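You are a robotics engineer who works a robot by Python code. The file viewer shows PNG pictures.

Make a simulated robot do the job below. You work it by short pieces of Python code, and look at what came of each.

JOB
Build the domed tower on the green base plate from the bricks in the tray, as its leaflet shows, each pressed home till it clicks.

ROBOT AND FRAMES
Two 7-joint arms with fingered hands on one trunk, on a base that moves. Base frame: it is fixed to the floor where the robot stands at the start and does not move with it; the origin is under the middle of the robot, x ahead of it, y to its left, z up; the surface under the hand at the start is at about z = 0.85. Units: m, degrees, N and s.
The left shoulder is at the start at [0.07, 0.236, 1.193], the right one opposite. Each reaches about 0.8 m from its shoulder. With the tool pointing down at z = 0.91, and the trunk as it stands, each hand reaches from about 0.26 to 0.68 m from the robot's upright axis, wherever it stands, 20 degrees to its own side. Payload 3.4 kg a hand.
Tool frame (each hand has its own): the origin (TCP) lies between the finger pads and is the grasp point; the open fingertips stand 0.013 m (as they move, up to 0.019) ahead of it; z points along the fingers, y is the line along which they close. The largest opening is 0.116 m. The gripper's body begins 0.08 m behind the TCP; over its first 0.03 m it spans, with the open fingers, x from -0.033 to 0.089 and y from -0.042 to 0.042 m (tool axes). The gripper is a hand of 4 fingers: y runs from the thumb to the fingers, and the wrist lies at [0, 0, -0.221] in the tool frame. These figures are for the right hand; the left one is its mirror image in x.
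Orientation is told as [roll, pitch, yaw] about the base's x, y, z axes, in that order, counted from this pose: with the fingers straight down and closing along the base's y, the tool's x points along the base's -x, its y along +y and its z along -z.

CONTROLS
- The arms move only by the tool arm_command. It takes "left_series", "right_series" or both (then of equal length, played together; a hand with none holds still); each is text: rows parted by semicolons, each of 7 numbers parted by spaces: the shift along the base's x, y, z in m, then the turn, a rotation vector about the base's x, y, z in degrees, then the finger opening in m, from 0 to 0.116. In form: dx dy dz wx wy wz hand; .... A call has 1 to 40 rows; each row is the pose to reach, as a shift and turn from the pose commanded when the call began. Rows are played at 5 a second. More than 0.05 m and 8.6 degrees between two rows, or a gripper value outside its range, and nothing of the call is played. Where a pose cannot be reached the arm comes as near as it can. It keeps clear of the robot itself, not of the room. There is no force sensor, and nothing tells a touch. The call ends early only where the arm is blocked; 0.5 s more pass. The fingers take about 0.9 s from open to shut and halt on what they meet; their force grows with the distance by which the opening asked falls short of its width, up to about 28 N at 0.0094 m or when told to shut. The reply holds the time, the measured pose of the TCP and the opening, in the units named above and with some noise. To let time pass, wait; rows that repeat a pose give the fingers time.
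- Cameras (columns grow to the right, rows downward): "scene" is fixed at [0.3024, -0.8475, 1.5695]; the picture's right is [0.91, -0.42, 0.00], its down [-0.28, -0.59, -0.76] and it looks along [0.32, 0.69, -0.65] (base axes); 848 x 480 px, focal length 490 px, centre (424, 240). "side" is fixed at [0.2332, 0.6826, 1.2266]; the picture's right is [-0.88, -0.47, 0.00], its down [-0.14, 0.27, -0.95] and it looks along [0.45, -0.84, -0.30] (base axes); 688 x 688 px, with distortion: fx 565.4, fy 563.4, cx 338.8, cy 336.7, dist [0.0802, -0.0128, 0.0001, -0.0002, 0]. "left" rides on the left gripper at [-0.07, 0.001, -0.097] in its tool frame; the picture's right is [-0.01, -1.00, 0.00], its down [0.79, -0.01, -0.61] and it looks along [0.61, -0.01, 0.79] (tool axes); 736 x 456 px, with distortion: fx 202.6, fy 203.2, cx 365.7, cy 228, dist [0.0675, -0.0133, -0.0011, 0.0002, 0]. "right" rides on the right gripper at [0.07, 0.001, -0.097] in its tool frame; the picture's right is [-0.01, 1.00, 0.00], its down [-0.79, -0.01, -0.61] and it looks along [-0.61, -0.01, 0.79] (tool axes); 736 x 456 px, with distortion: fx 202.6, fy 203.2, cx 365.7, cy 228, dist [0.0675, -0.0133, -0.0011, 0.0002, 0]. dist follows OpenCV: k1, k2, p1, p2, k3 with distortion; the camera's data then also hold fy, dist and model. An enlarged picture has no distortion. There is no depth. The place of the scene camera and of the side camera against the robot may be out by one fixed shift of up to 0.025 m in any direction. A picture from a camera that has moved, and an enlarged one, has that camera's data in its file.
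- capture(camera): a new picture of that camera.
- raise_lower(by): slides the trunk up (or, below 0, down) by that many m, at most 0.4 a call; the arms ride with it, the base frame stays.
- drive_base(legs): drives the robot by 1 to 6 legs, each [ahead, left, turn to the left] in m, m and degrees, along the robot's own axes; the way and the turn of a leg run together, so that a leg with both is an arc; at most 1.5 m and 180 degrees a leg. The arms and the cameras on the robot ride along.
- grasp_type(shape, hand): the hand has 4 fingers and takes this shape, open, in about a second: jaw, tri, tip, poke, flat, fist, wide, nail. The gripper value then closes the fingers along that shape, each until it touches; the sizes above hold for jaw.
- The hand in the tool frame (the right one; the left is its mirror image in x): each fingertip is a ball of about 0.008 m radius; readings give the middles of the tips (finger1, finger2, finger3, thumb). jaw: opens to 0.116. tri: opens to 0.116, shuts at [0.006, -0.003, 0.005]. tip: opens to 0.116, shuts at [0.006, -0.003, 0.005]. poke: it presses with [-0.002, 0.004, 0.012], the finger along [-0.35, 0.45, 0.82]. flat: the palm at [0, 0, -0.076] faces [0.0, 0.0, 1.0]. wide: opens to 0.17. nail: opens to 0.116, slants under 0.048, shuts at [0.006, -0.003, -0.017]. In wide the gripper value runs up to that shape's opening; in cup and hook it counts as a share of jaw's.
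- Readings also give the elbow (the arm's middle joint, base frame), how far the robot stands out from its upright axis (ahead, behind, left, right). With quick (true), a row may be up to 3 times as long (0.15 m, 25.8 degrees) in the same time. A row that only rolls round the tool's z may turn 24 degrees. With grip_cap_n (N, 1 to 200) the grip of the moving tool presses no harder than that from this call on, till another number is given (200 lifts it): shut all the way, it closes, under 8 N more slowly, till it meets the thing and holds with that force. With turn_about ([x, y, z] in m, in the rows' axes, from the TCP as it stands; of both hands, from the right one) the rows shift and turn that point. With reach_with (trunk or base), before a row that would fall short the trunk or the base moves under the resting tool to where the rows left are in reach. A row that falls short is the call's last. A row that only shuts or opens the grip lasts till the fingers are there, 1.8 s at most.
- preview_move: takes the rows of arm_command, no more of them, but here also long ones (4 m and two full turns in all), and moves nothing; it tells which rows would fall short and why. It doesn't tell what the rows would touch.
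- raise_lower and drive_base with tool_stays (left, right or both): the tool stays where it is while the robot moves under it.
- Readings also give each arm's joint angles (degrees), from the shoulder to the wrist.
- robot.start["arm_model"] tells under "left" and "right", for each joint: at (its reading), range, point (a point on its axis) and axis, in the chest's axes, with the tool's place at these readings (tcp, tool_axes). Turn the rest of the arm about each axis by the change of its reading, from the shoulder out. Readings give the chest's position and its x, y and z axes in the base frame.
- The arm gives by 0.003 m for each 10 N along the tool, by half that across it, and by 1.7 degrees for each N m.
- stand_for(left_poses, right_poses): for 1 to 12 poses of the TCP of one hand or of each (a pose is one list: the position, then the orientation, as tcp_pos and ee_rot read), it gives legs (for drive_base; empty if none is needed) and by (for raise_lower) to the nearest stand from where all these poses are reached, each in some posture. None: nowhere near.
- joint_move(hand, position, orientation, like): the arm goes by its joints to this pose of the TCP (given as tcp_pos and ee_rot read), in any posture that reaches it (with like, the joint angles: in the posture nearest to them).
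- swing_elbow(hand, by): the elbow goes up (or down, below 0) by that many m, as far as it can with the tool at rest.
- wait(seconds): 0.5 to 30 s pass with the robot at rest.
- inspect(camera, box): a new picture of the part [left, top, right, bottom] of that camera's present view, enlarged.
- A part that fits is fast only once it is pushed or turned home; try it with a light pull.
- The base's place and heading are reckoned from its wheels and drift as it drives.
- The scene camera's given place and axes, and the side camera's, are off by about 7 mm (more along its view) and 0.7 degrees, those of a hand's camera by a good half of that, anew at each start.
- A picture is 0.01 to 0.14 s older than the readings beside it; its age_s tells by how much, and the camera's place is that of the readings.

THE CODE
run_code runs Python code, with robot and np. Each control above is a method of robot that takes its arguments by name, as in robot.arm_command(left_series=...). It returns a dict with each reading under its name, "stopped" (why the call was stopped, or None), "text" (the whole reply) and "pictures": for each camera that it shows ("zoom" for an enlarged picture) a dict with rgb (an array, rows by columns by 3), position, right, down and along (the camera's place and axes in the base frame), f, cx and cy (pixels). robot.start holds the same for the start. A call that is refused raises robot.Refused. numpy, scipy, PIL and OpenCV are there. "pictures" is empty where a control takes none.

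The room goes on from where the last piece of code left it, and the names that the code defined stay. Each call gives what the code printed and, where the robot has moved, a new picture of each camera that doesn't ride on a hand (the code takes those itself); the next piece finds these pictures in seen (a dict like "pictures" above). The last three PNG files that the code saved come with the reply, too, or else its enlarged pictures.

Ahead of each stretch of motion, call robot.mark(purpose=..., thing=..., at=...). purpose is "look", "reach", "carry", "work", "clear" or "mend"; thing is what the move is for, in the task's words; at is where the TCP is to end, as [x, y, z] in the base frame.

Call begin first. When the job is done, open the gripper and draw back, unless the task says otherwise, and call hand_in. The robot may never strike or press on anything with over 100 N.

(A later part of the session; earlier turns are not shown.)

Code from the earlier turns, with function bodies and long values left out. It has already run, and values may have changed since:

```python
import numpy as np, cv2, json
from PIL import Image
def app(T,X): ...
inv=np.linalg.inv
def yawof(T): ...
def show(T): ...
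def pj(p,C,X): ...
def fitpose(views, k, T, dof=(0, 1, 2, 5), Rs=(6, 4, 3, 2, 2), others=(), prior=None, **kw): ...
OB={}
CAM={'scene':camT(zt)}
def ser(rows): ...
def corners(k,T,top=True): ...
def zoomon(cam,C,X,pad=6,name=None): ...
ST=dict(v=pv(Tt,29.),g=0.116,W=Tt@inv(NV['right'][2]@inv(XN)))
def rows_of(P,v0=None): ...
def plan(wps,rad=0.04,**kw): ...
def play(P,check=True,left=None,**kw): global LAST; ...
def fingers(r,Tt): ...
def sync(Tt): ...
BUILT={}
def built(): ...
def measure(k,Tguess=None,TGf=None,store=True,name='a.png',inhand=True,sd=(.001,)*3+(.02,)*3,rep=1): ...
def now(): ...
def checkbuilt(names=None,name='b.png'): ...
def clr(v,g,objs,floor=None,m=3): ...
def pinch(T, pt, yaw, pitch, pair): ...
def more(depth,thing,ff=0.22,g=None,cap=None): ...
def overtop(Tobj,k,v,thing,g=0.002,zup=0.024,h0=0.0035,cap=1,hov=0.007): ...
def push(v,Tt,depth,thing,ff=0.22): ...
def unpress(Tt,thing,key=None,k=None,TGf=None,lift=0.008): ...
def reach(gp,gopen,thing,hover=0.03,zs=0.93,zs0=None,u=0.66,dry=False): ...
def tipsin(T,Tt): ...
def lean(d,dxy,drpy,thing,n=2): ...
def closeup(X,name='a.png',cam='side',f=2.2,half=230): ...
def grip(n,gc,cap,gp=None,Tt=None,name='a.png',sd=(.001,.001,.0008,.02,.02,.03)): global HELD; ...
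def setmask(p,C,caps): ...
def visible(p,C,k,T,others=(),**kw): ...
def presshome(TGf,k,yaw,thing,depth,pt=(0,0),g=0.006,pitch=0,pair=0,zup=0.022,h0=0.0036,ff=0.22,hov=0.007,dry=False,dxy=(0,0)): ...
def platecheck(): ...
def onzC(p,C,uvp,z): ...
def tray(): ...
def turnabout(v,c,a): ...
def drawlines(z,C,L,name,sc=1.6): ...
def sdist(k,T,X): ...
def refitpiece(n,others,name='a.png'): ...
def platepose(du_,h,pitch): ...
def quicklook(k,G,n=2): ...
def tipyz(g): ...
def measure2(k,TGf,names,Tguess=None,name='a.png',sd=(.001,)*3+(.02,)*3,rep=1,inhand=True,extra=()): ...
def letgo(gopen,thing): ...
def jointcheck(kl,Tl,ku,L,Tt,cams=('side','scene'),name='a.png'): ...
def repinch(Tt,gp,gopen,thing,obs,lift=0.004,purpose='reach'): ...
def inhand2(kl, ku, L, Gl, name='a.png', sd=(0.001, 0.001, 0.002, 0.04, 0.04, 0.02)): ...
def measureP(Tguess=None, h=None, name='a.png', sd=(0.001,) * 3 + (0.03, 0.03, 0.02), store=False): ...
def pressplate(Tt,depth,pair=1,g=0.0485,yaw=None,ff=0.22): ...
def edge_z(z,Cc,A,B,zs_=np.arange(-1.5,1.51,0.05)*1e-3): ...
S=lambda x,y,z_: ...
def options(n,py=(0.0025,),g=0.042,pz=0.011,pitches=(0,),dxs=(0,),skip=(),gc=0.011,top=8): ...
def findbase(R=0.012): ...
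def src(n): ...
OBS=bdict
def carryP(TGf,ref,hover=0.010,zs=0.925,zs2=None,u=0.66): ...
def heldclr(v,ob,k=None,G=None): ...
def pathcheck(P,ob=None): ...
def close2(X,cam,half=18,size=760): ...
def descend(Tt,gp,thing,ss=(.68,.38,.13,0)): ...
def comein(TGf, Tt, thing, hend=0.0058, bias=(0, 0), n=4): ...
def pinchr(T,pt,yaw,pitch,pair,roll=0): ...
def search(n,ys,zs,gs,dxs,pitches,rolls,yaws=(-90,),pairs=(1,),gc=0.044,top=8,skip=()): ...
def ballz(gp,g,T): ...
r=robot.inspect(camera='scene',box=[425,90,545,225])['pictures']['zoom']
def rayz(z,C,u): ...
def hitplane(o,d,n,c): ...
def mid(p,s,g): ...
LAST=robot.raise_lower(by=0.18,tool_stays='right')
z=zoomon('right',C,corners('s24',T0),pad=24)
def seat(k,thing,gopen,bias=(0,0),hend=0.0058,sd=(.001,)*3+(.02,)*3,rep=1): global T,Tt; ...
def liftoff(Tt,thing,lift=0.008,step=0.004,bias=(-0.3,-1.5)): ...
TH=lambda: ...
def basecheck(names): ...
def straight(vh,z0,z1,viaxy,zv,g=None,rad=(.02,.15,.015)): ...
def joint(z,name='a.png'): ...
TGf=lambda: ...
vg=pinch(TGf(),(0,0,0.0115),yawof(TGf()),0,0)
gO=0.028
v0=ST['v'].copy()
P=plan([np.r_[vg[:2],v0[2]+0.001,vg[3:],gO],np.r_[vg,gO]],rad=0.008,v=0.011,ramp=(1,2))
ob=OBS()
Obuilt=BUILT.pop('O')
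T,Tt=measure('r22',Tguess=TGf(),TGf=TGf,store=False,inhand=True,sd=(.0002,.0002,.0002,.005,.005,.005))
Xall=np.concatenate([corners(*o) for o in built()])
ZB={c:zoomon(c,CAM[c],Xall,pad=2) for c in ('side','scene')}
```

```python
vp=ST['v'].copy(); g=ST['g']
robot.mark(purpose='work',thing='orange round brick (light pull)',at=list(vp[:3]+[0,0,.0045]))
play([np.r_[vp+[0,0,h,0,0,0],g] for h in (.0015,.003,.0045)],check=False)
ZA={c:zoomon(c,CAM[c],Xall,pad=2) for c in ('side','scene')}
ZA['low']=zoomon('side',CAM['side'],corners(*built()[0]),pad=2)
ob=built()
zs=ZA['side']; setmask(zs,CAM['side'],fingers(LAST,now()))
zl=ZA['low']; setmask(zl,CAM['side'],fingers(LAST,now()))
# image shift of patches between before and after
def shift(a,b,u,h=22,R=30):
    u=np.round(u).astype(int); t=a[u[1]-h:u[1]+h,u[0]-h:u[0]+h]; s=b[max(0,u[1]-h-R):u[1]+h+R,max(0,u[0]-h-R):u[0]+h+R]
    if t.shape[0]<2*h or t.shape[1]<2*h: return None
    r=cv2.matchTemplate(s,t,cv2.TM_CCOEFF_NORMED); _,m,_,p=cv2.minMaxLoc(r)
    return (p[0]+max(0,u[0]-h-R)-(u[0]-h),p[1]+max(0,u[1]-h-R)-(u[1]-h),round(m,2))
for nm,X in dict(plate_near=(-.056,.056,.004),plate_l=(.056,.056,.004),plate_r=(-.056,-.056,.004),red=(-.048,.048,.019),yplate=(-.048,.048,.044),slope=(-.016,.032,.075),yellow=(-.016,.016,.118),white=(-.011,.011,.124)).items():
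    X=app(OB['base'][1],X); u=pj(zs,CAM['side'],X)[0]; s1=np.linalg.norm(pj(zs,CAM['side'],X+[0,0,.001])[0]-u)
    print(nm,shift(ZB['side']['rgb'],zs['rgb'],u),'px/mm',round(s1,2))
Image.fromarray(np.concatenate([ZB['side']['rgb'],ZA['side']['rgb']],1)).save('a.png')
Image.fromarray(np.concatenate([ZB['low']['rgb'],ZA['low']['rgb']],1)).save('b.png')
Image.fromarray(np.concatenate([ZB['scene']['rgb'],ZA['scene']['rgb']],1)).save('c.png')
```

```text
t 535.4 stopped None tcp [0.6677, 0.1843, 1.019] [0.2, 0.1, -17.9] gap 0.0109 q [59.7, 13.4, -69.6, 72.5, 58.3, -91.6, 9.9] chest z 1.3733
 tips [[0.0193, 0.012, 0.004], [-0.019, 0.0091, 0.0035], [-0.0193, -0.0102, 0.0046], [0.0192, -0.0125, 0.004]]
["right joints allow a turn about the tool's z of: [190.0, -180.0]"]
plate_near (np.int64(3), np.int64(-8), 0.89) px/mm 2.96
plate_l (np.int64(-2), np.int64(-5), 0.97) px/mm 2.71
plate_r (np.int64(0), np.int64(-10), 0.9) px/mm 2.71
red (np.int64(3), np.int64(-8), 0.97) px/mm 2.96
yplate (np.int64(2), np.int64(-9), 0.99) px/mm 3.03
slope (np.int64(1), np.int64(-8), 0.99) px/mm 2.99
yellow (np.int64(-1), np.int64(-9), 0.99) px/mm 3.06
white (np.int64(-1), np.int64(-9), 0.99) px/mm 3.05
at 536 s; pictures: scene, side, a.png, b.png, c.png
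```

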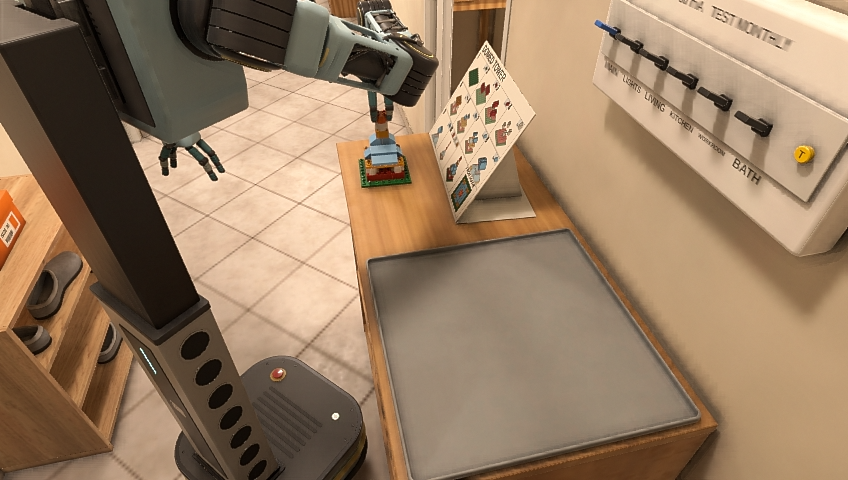

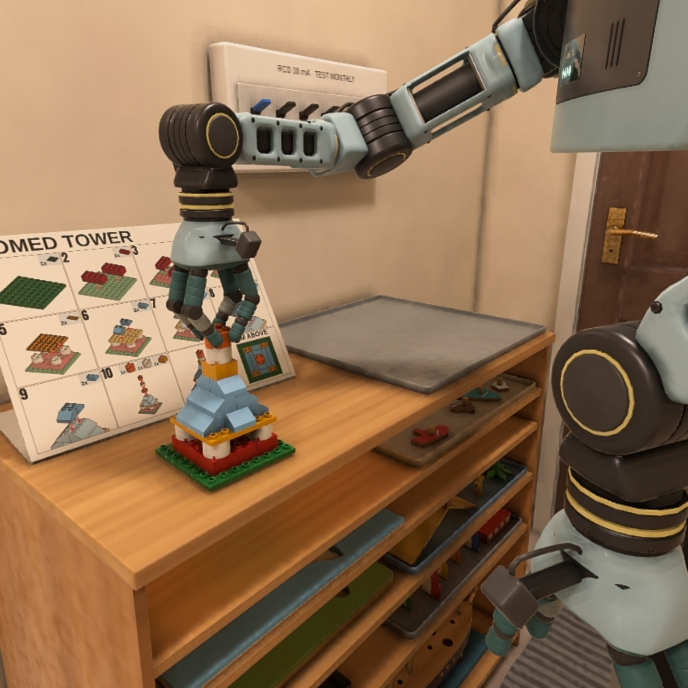

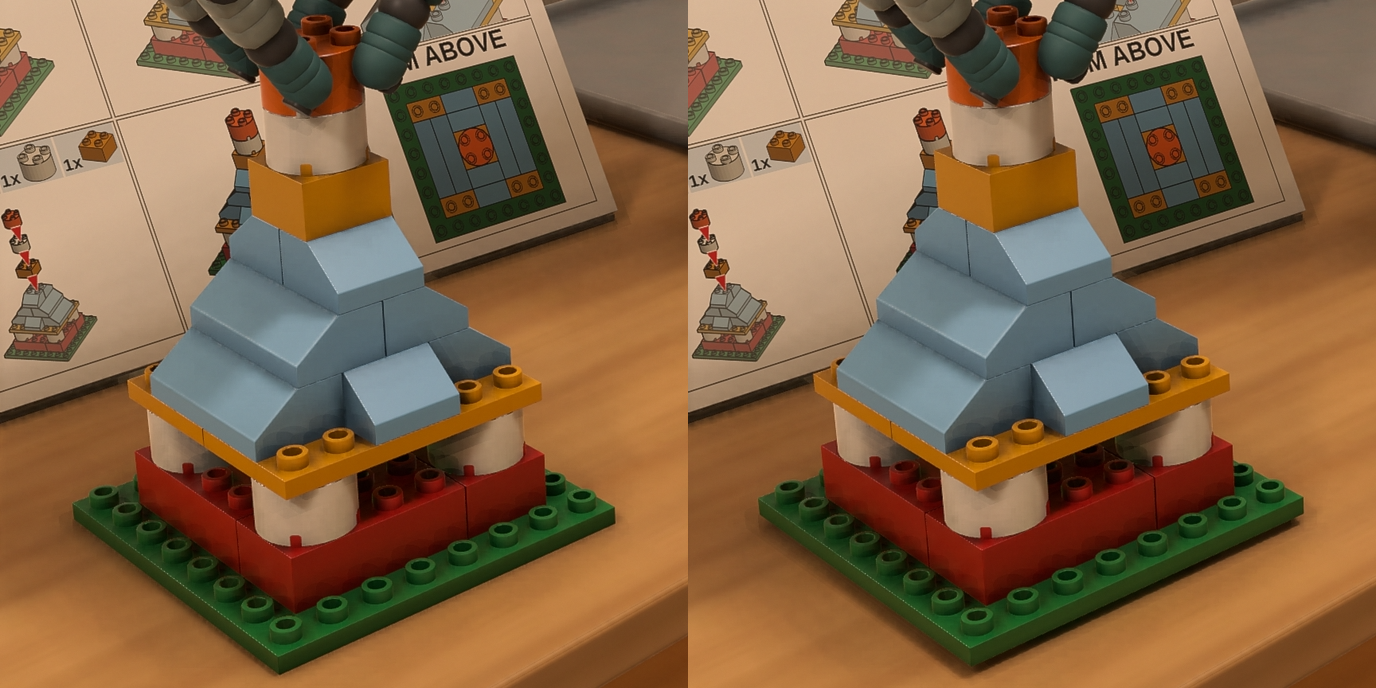

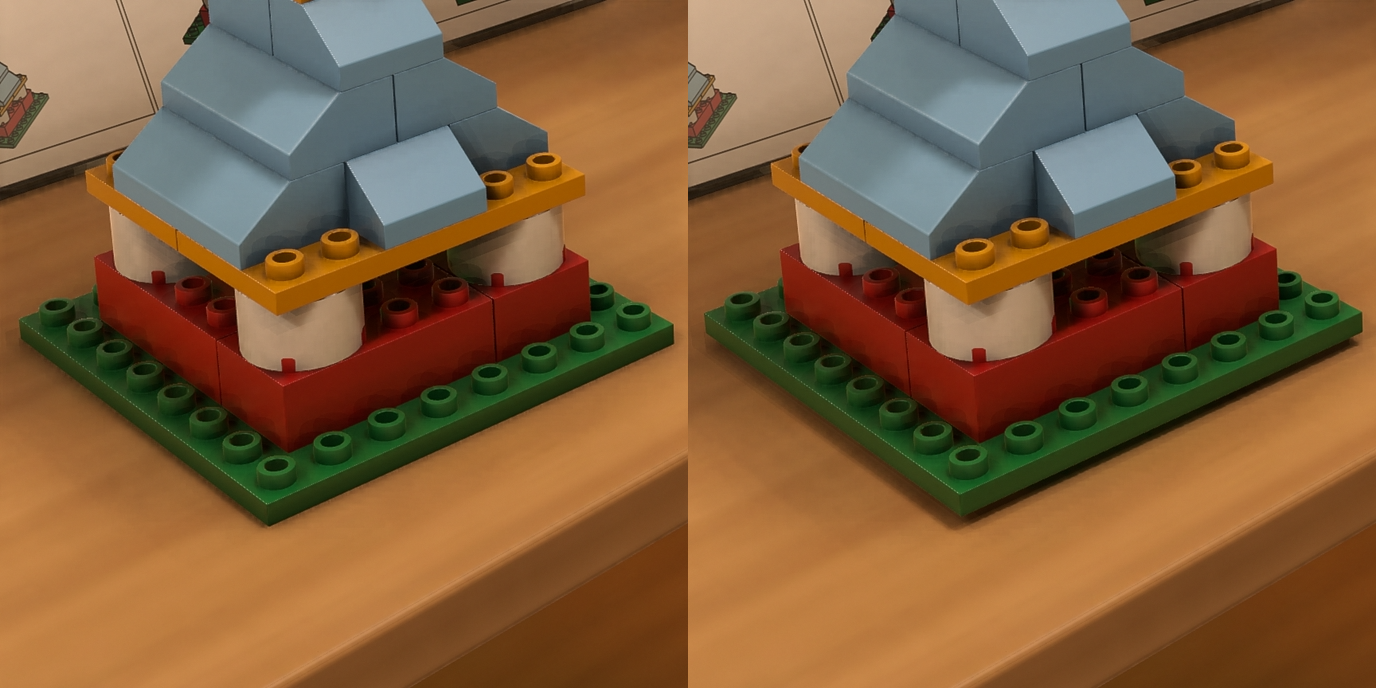

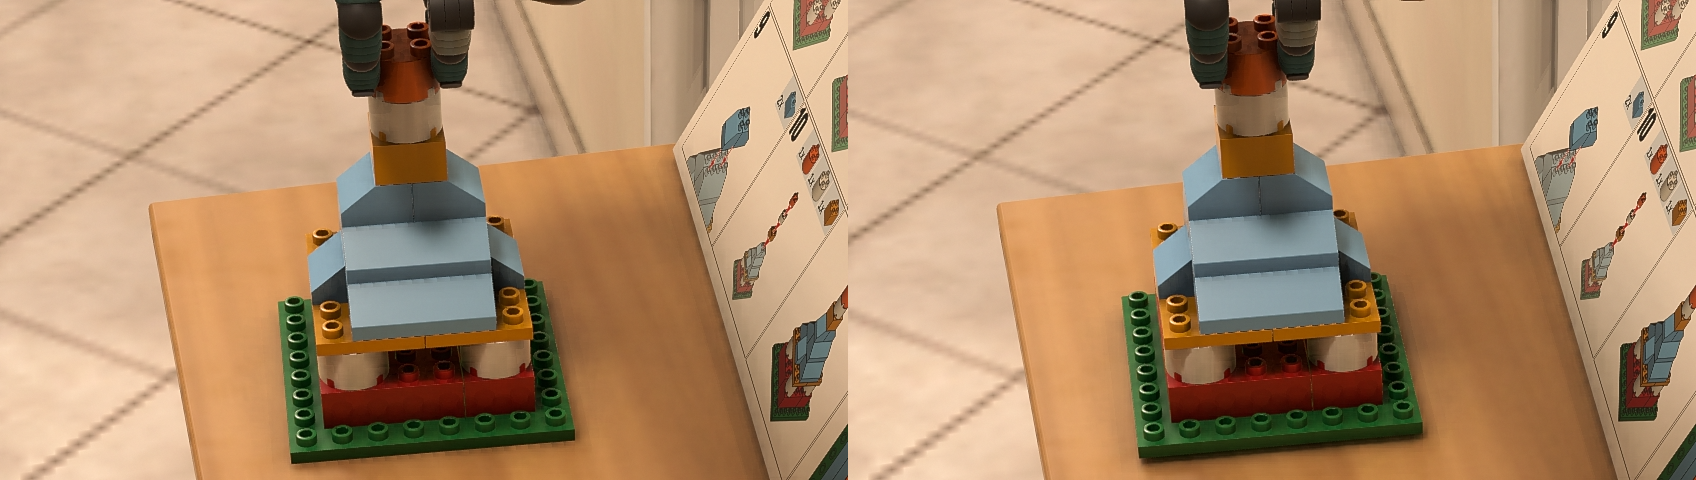

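```python
robot.mark(purpose='work',thing='orange round brick (light pull)',at=list(vp[:3]))
play([np.r_[vp+[0,0,h,0,0,0],g] for h in (.003,.0015,.0003)],check=False)
letgo(0.045,'orange round brick')
v0=ST['v'].copy()
vend=np.r_[0.60,0.02,1.09,0,0,-12.]
P=plan([np.r_[v0[:2],1.075,v0[3:],0.06],np.r_[vend,0.09]],rad=0.02,ramp=(2,4))
ob=OBS()
print([ (clr(p[:6],p[6],ob,m=1)[0]) for p in P])
print(P.round(3))
t=robot.preview_move(right_series=ser(rows_of(P)))['text']; print(t)
assert min(clr(p[:6],p[6],ob,m=1)[0][0] for p in P)>8
robot.mark(purpose='clear',thing='domed tower',at=list(vend[:3])); play(P)
```

```text
t 536.4 stopped None tcp [0.6696, 0.183, 1.0146] [0.2, 0.1, -17.9] gap 0.0109 q [59.4, 13.4, -69.7, 72.2, 58.1, -91.2, 9.7] chest z 1.3734
 tips [[0.0193, 0.012, 0.004], [-0.019, 0.0091, 0.0035], [-0.0193, -0.0102, 0.0046], [0.0192, -0.0125, 0.004]]
["right joints allow a turn about the tool's z of: [190.0, -180.0]"]
t 537.8 stopped None tcp [0.6694, 0.1832, 1.0167] [0.2, 0.1, -17.9] gap 0.0467 q [59.5, 13.4, -69.7, 72.2, 58.1, -91.3, 9.7] chest z 1.3734
 tips [[0.0183, 0.0313, 0.0049], [-0.019, 0.0298, 0.0047], [-0.0194, -0.0314, 0.0047], [0.019, -0.031, 0.0033]]
["right joints allow a turn about the tool's z of: [190.0, -180.0]"]
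[(12.9, 'O'), (39.2, 'O'), (44.5, 'O'), (55.0, 'O'), (75.2, 'O'), (97.5, 'O'), (109.1, 'O'), (117.0, 'O')]
[[  0.663   0.185   1.032   0.      0.    -17.726   0.045]
 [  0.662   0.183   1.066   0.      0.    -17.653   0.058]
 [  0.648   0.146   1.079   0.      0.    -16.362   0.067]
 [  0.632   0.105   1.082   0.      0.    -14.947   0.067]
 [  0.619   0.071   1.085   0.      0.    -13.768   0.081]
 [  0.61    0.046   1.088   0.      0.    -12.884   0.081]
 [  0.603   0.029   1.089   0.      0.    -12.295   0.09 ]
 [  0.6     0.02    1.09    0.      0.    -12.      0.09 ]]
every row is in reach
right fingertips at the last pose, as now bent (base frame): [[0.594, 0.053, 1.086], [0.631, 0.044, 1.086], [0.618, -0.016, 1.086], [0.581, -0.008, 1.087]]
t 540.1 stopped None tcp [0.6066, 0.0193, 1.0904] [0.0, 0.0, -12.5] gap 0.0907 q [51.9, 48.3, -61.5, 123.8, 68.5, -101.6, 18.2] chest z 1.3743
 tips [[0.0188, 0.0532, 0.0052], [-0.019, 0.0528, 0.0047], [-0.0183, -0.0533, 0.0053], [0.0182, -0.0526, 0.0056]]
["right joints allow a turn about the tool's z of: [160.0, -190.0]"]
at 540 s; pictures: scene, side
```

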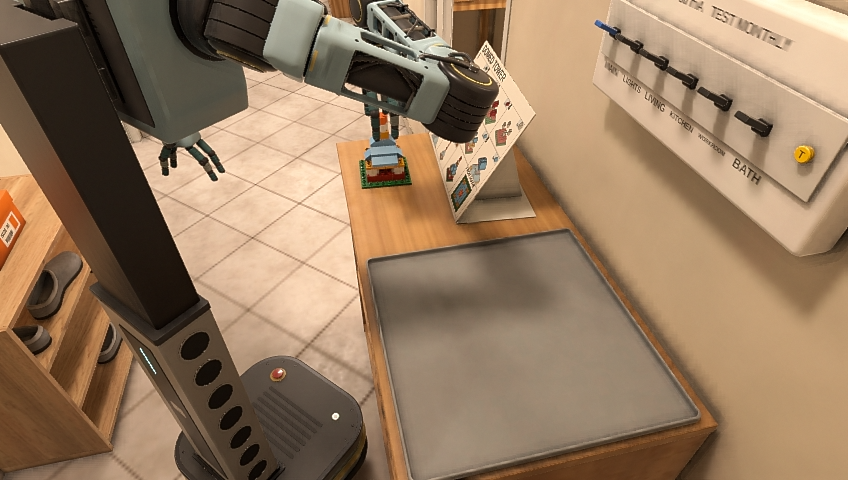

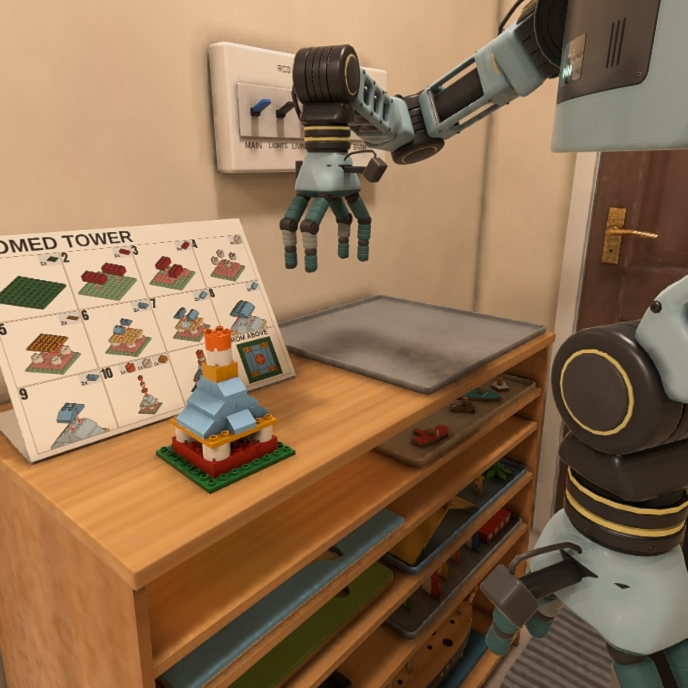

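```python
findbase(0.012); checkbuilt(name='a.png'); print(show(OB['base'][1]), len(BUILT))
z=zoomon('scene',CAM['scene'],np.concatenate([corners(*o) for o in built()]),pad=2); Image.fromarray(cv2.resize(z['rgb'],None,fx=1.5,fy=1.5,interpolation=cv2.INTER_CUBIC)).save('b.png')
r=robot.inspect(camera='side',box=[0,205,310,475]); Image.fromarray(cv2.resize(r['pictures']['zoom']['rgb'],None,fx=1.6,fy=1.6,interpolation=cv2.INTER_CUBIC)).save('c.png')
```

```text
found d(mm) -0.02 0.06 0.00  rot 0.00 0.00 0.55 0.3 [0.21, 0.22, 0.22, 0.24, 0.24, 0.3]
plate d(mm) 0.11 -0.17 -0.08  rot 0.00 0.00 0.02 [(775, 781, 0.12)]
A height error mm -0.09 0.32 [(259, 261, 0.31)]
Traceback (most recent call last):
  File "code251", line 1, in <module>
    findbase(0.012); checkbuilt(name='a.png'); print(show(OB['base'][1]), len(BUILT))
                     ~~~~~~~~~~^^^^^^^^^^^^^^
  File "code42", line 29, in checkbuilt
    T1,s=gpose([(zs,CAM['side'])],k,T,oth,sd=(1e-6,1e-6,.002,1e-6,1e-6,1e-6))
         ~~~~~^^^^^^^^^^^^^^^^^^^^^^^^^^^^^^^^^^^^^^^^^^^^^^^^^^^^^^^^^^^^^^^
  File "code36", line 53, in gpose
    v,s=gsearch(items,sd); T=mvw(T,v,piv)
        ~~~~~~~^^^^^^^^^^
  File "code36", line 18, in gsearch
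    J=np.concatenate(J); Gs=np.concatenate(Gs); Wt=np.concatenate(Wt)
ValueError: need at least one array to concatenate
at 540 s; pictures: 2661_zoom.png, 2662_zoom.png, 2663_zoom.png
```

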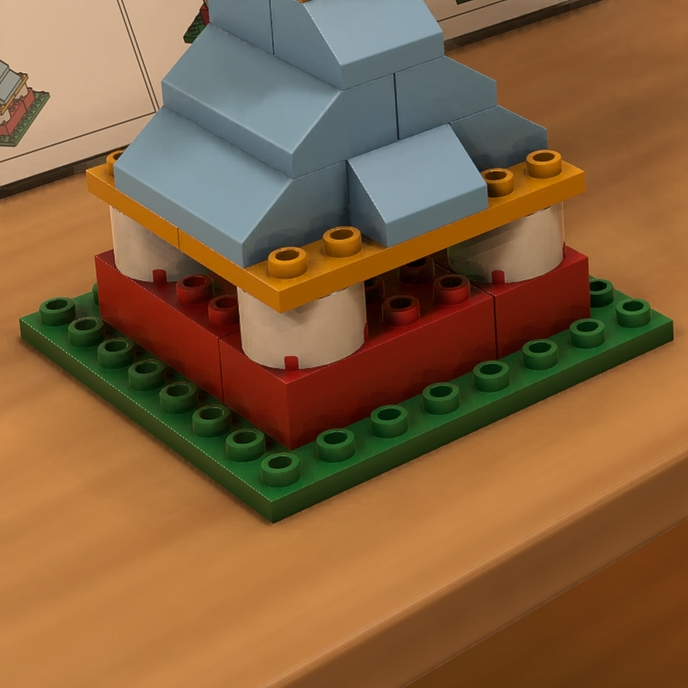

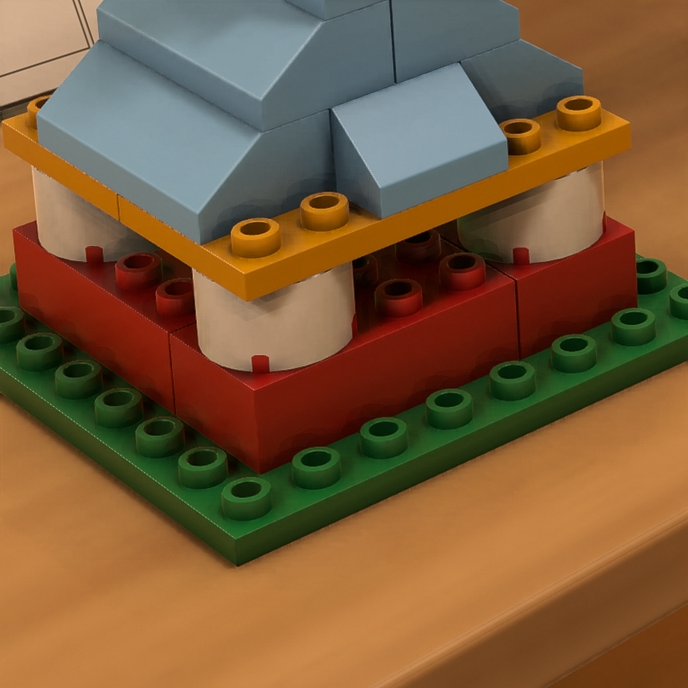

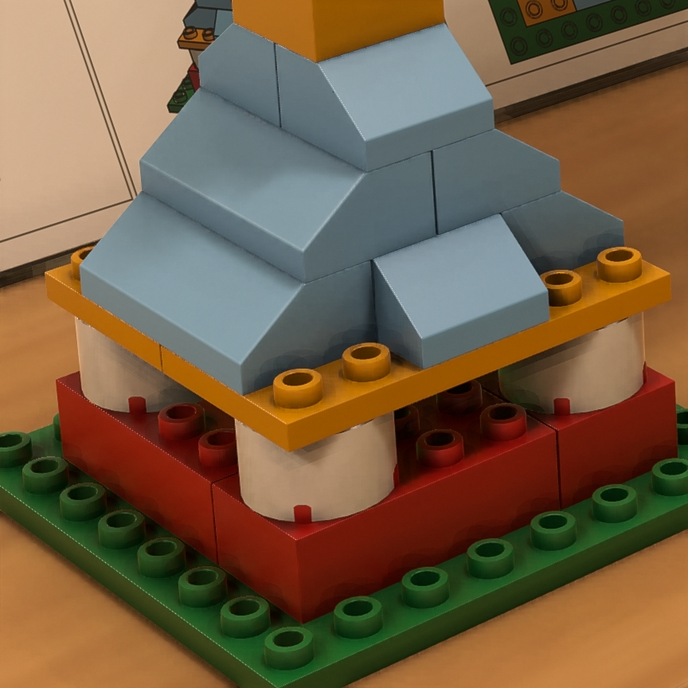

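```python
ob=built(); caps=fingers(LAST,now())
for j,n in enumerate(BUILT):
    k,T=ob[j+1]; oth=ob[:j+1]+ob[j+2:]; out=[]
    for c in ('side','scene'):
        try:
            zs=zoomon(c,CAM[c],corners(k,T)); setmask(zs,CAM[c],caps)
            T1,i=fitpose([(zs,CAM[c])],k,T,dof=(2,),Rs=(3,2,2),others=oth,step=0.001); out.append('%s %.2f %s'%(c,(T1[2,3]-T[2,3])*1000,i))
        except Exception as e: out.append(c+' hidden')
    print(n,k,out)
print(show(OB['base'][1]), len(BUILT))
Xall=np.concatenate([corners(*o) for o in built()])
z=zoomon('side',CAM['side'],Xall,pad=2); Image.fromarray(cv2.resize(z['rgb'],None,fx=1.3,fy=1.3,interpolation=cv2.INTER_CUBIC)).save('a.png')
z=zoomon('scene',CAM['scene'],Xall,pad=2); Image.fromarray(cv2.resize(z['rgb'],None,fx=1.5,fy=1.5,interpolation=cv2.INTER_CUBIC)).save('b.png')
rows=[]
for y0 in (215,345):
    rows.append(np.concatenate([robot.inspect(camera='side',box=[x0,y0,x0+150,y0+150 if y0>300 else y0+150])['pictures']['zoom']['rgb'] for x0 in (0,150)],1))
Image.fromarray(np.concatenate(rows,0)).save('c.png')
```

```text
A b24 ['side -0.09 [(259, 261, 0.29)]', 'scene 7.97 [(102, 102, 0.55)]']
B b24 ['side 0.00 None', 'scene -0.12 [(100, 101, 0.42)]']
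C b24 ['side -0.13 [(72, 72, 0.3)]', 'scene 0.05 [(252, 254, 0.49)]']
D b24 ['side -0.10 [(140, 141, 0.32)]', 'scene 0.00 None']
W1 r22 ['side 0.00 None', 'scene 0.52 [(38, 38, 0.18)]']
W2 r22 ['side 0.02 [(16, 16, 0.74)]', 'scene 0.00 None']
W3 r22 ['side -0.07 [(15, 15, 0.51)]', 'scene 0.53 [(38, 38, 0.29)]']
W4 r22 ['side 0.40 [(46, 46, 0.25)]', 'scene 0.00 [(8, 8, 0.44)]']
P1 p36 ['side -0.11 [(373, 374, 0.29)]', 'scene 0.15 [(294, 297, 0.46)]']
S1 s22 ['side 0.23 [(157, 157, 0.33)]', 'scene 0.44 [(152, 152, 0.43)]']
P2 p36 ['side -0.03 [(87, 87, 0.31)]', 'scene 0.08 [(227, 228, 0.31)]']
S2 s22 ['side 0.00 None', 'scene 0.34 [(78, 78, 0.25)]']
LA s24 ['side 0.41 [(49, 49, 0.25)]', 'scene 0.53 [(288, 288, 0.19)]']
LB s24 ['side 0.13 [(196, 196, 0.51)]', 'scene -0.22 [(18, 18, 0.06)]']
LC s24 ['side 0.19 [(197, 198, 0.38)]', 'scene 0.71 [(42, 42, 0.19)]']
LD s24 ['side 0.21 [(83, 83, 0.4)]', 'scene 0.55 [(288, 288, 0.19)]']
S3 s22 ['side 0.22 [(193, 194, 0.57)]', 'scene 0.44 [(143, 146, 0.3)]']
S4 s22 ['side 0.37 [(75, 75, 0.33)]', 'scene 0.45 [(99, 99, 0.19)]']
Y b22 ['side -0.09 [(126, 126, 0.61)]', 'scene 0.08 [(45, 46, 0.16)]']
W5 r22 ['side 0.00 [(31, 31, 1.15)]', 'scene 0.06 [(16, 16, 0.76)]']
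O r22 ['side -0.07 [(183, 190, 0.62)]', 'scene 0.26 [(41, 41, 0.22)]']
[0.6625 0.1854 0.8506 | 0.00 0.00 -16.96] 21
at 540 s; pictures: a.png, b.png, c.png
```

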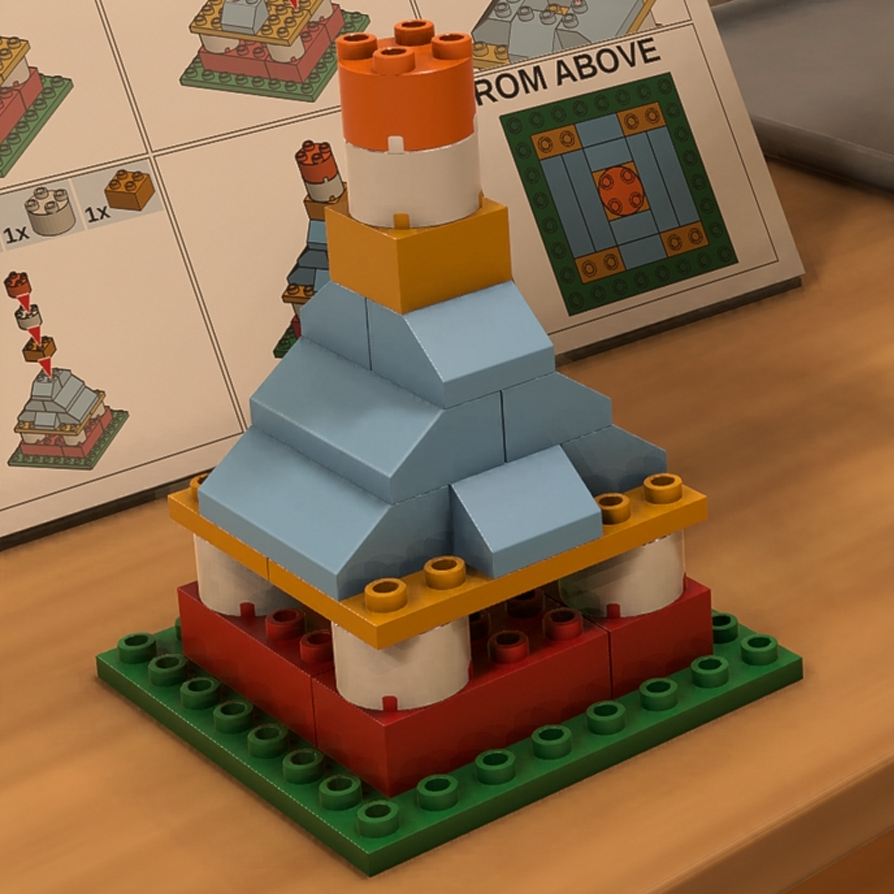

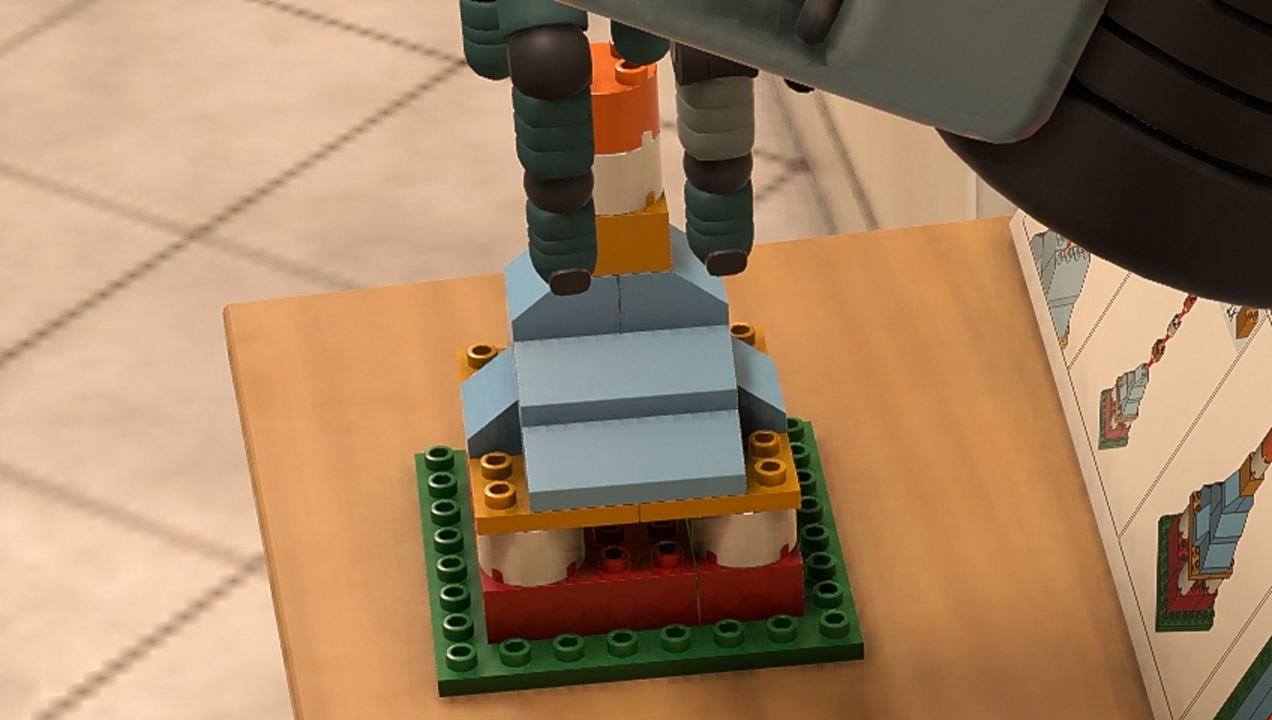

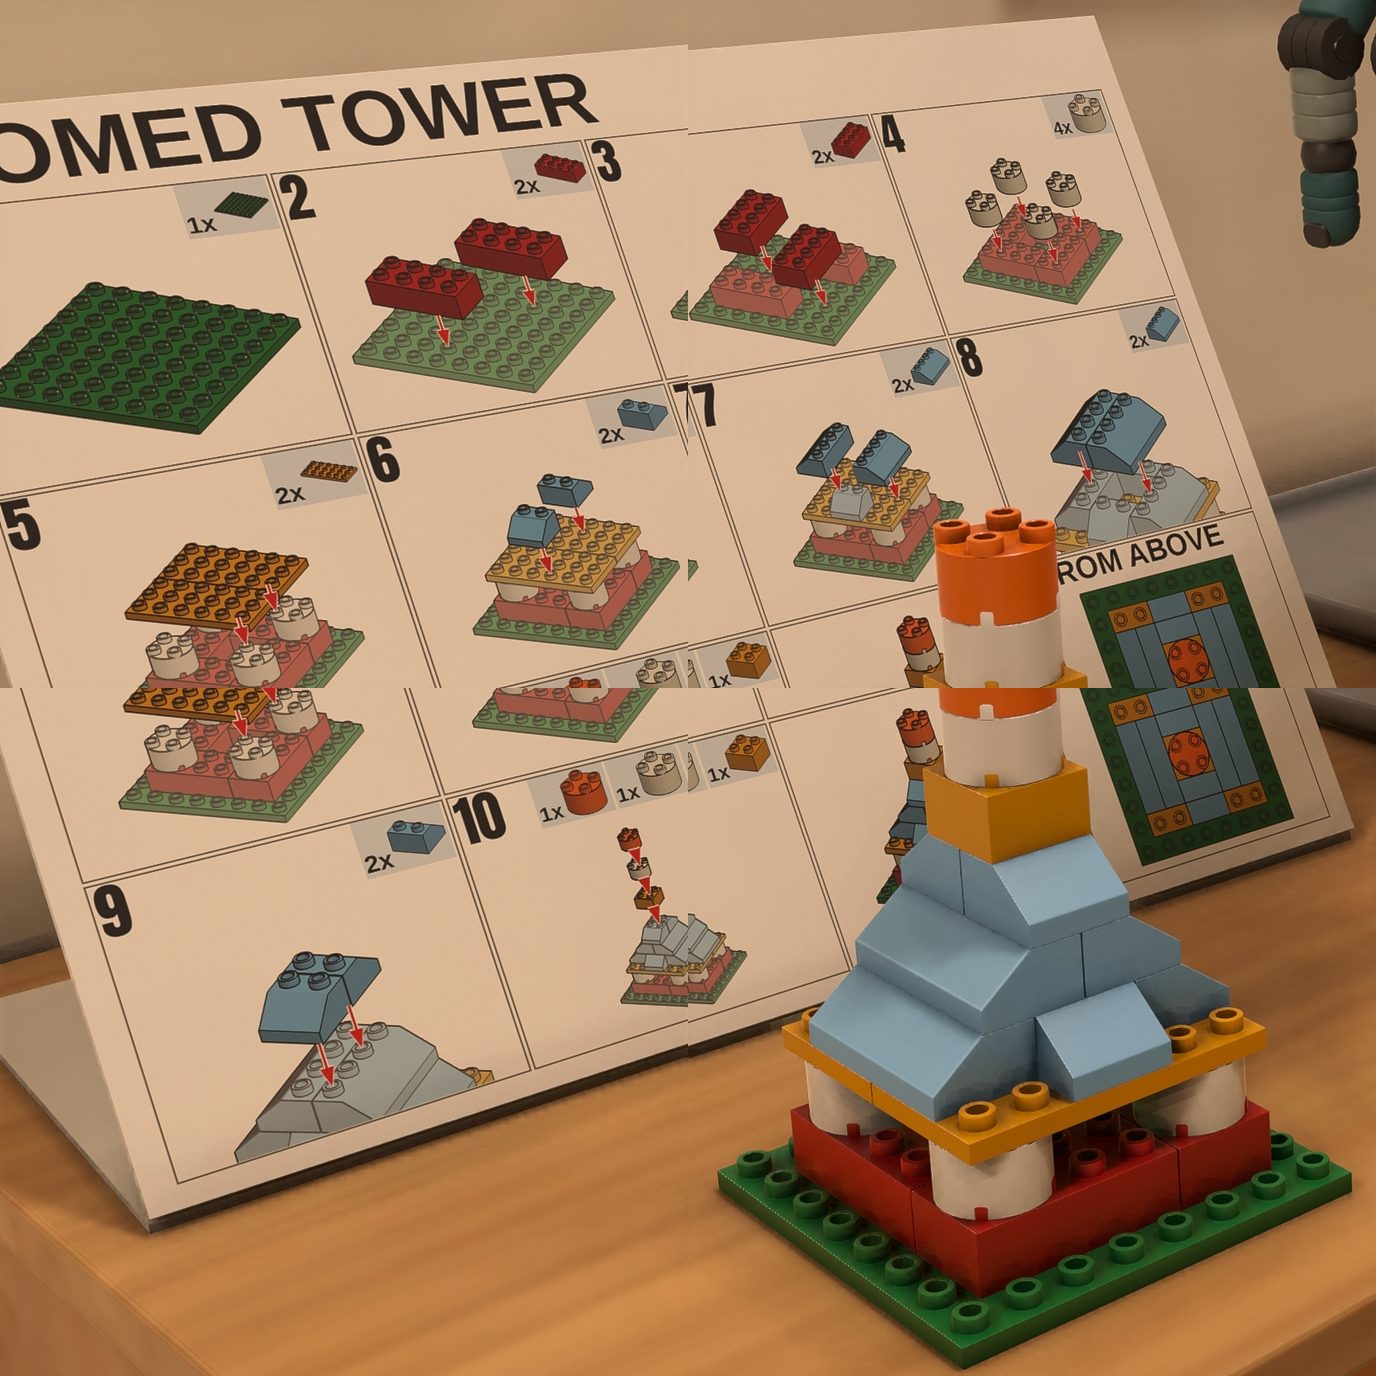

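Request:
hand_in()

```text
Handed in.
```

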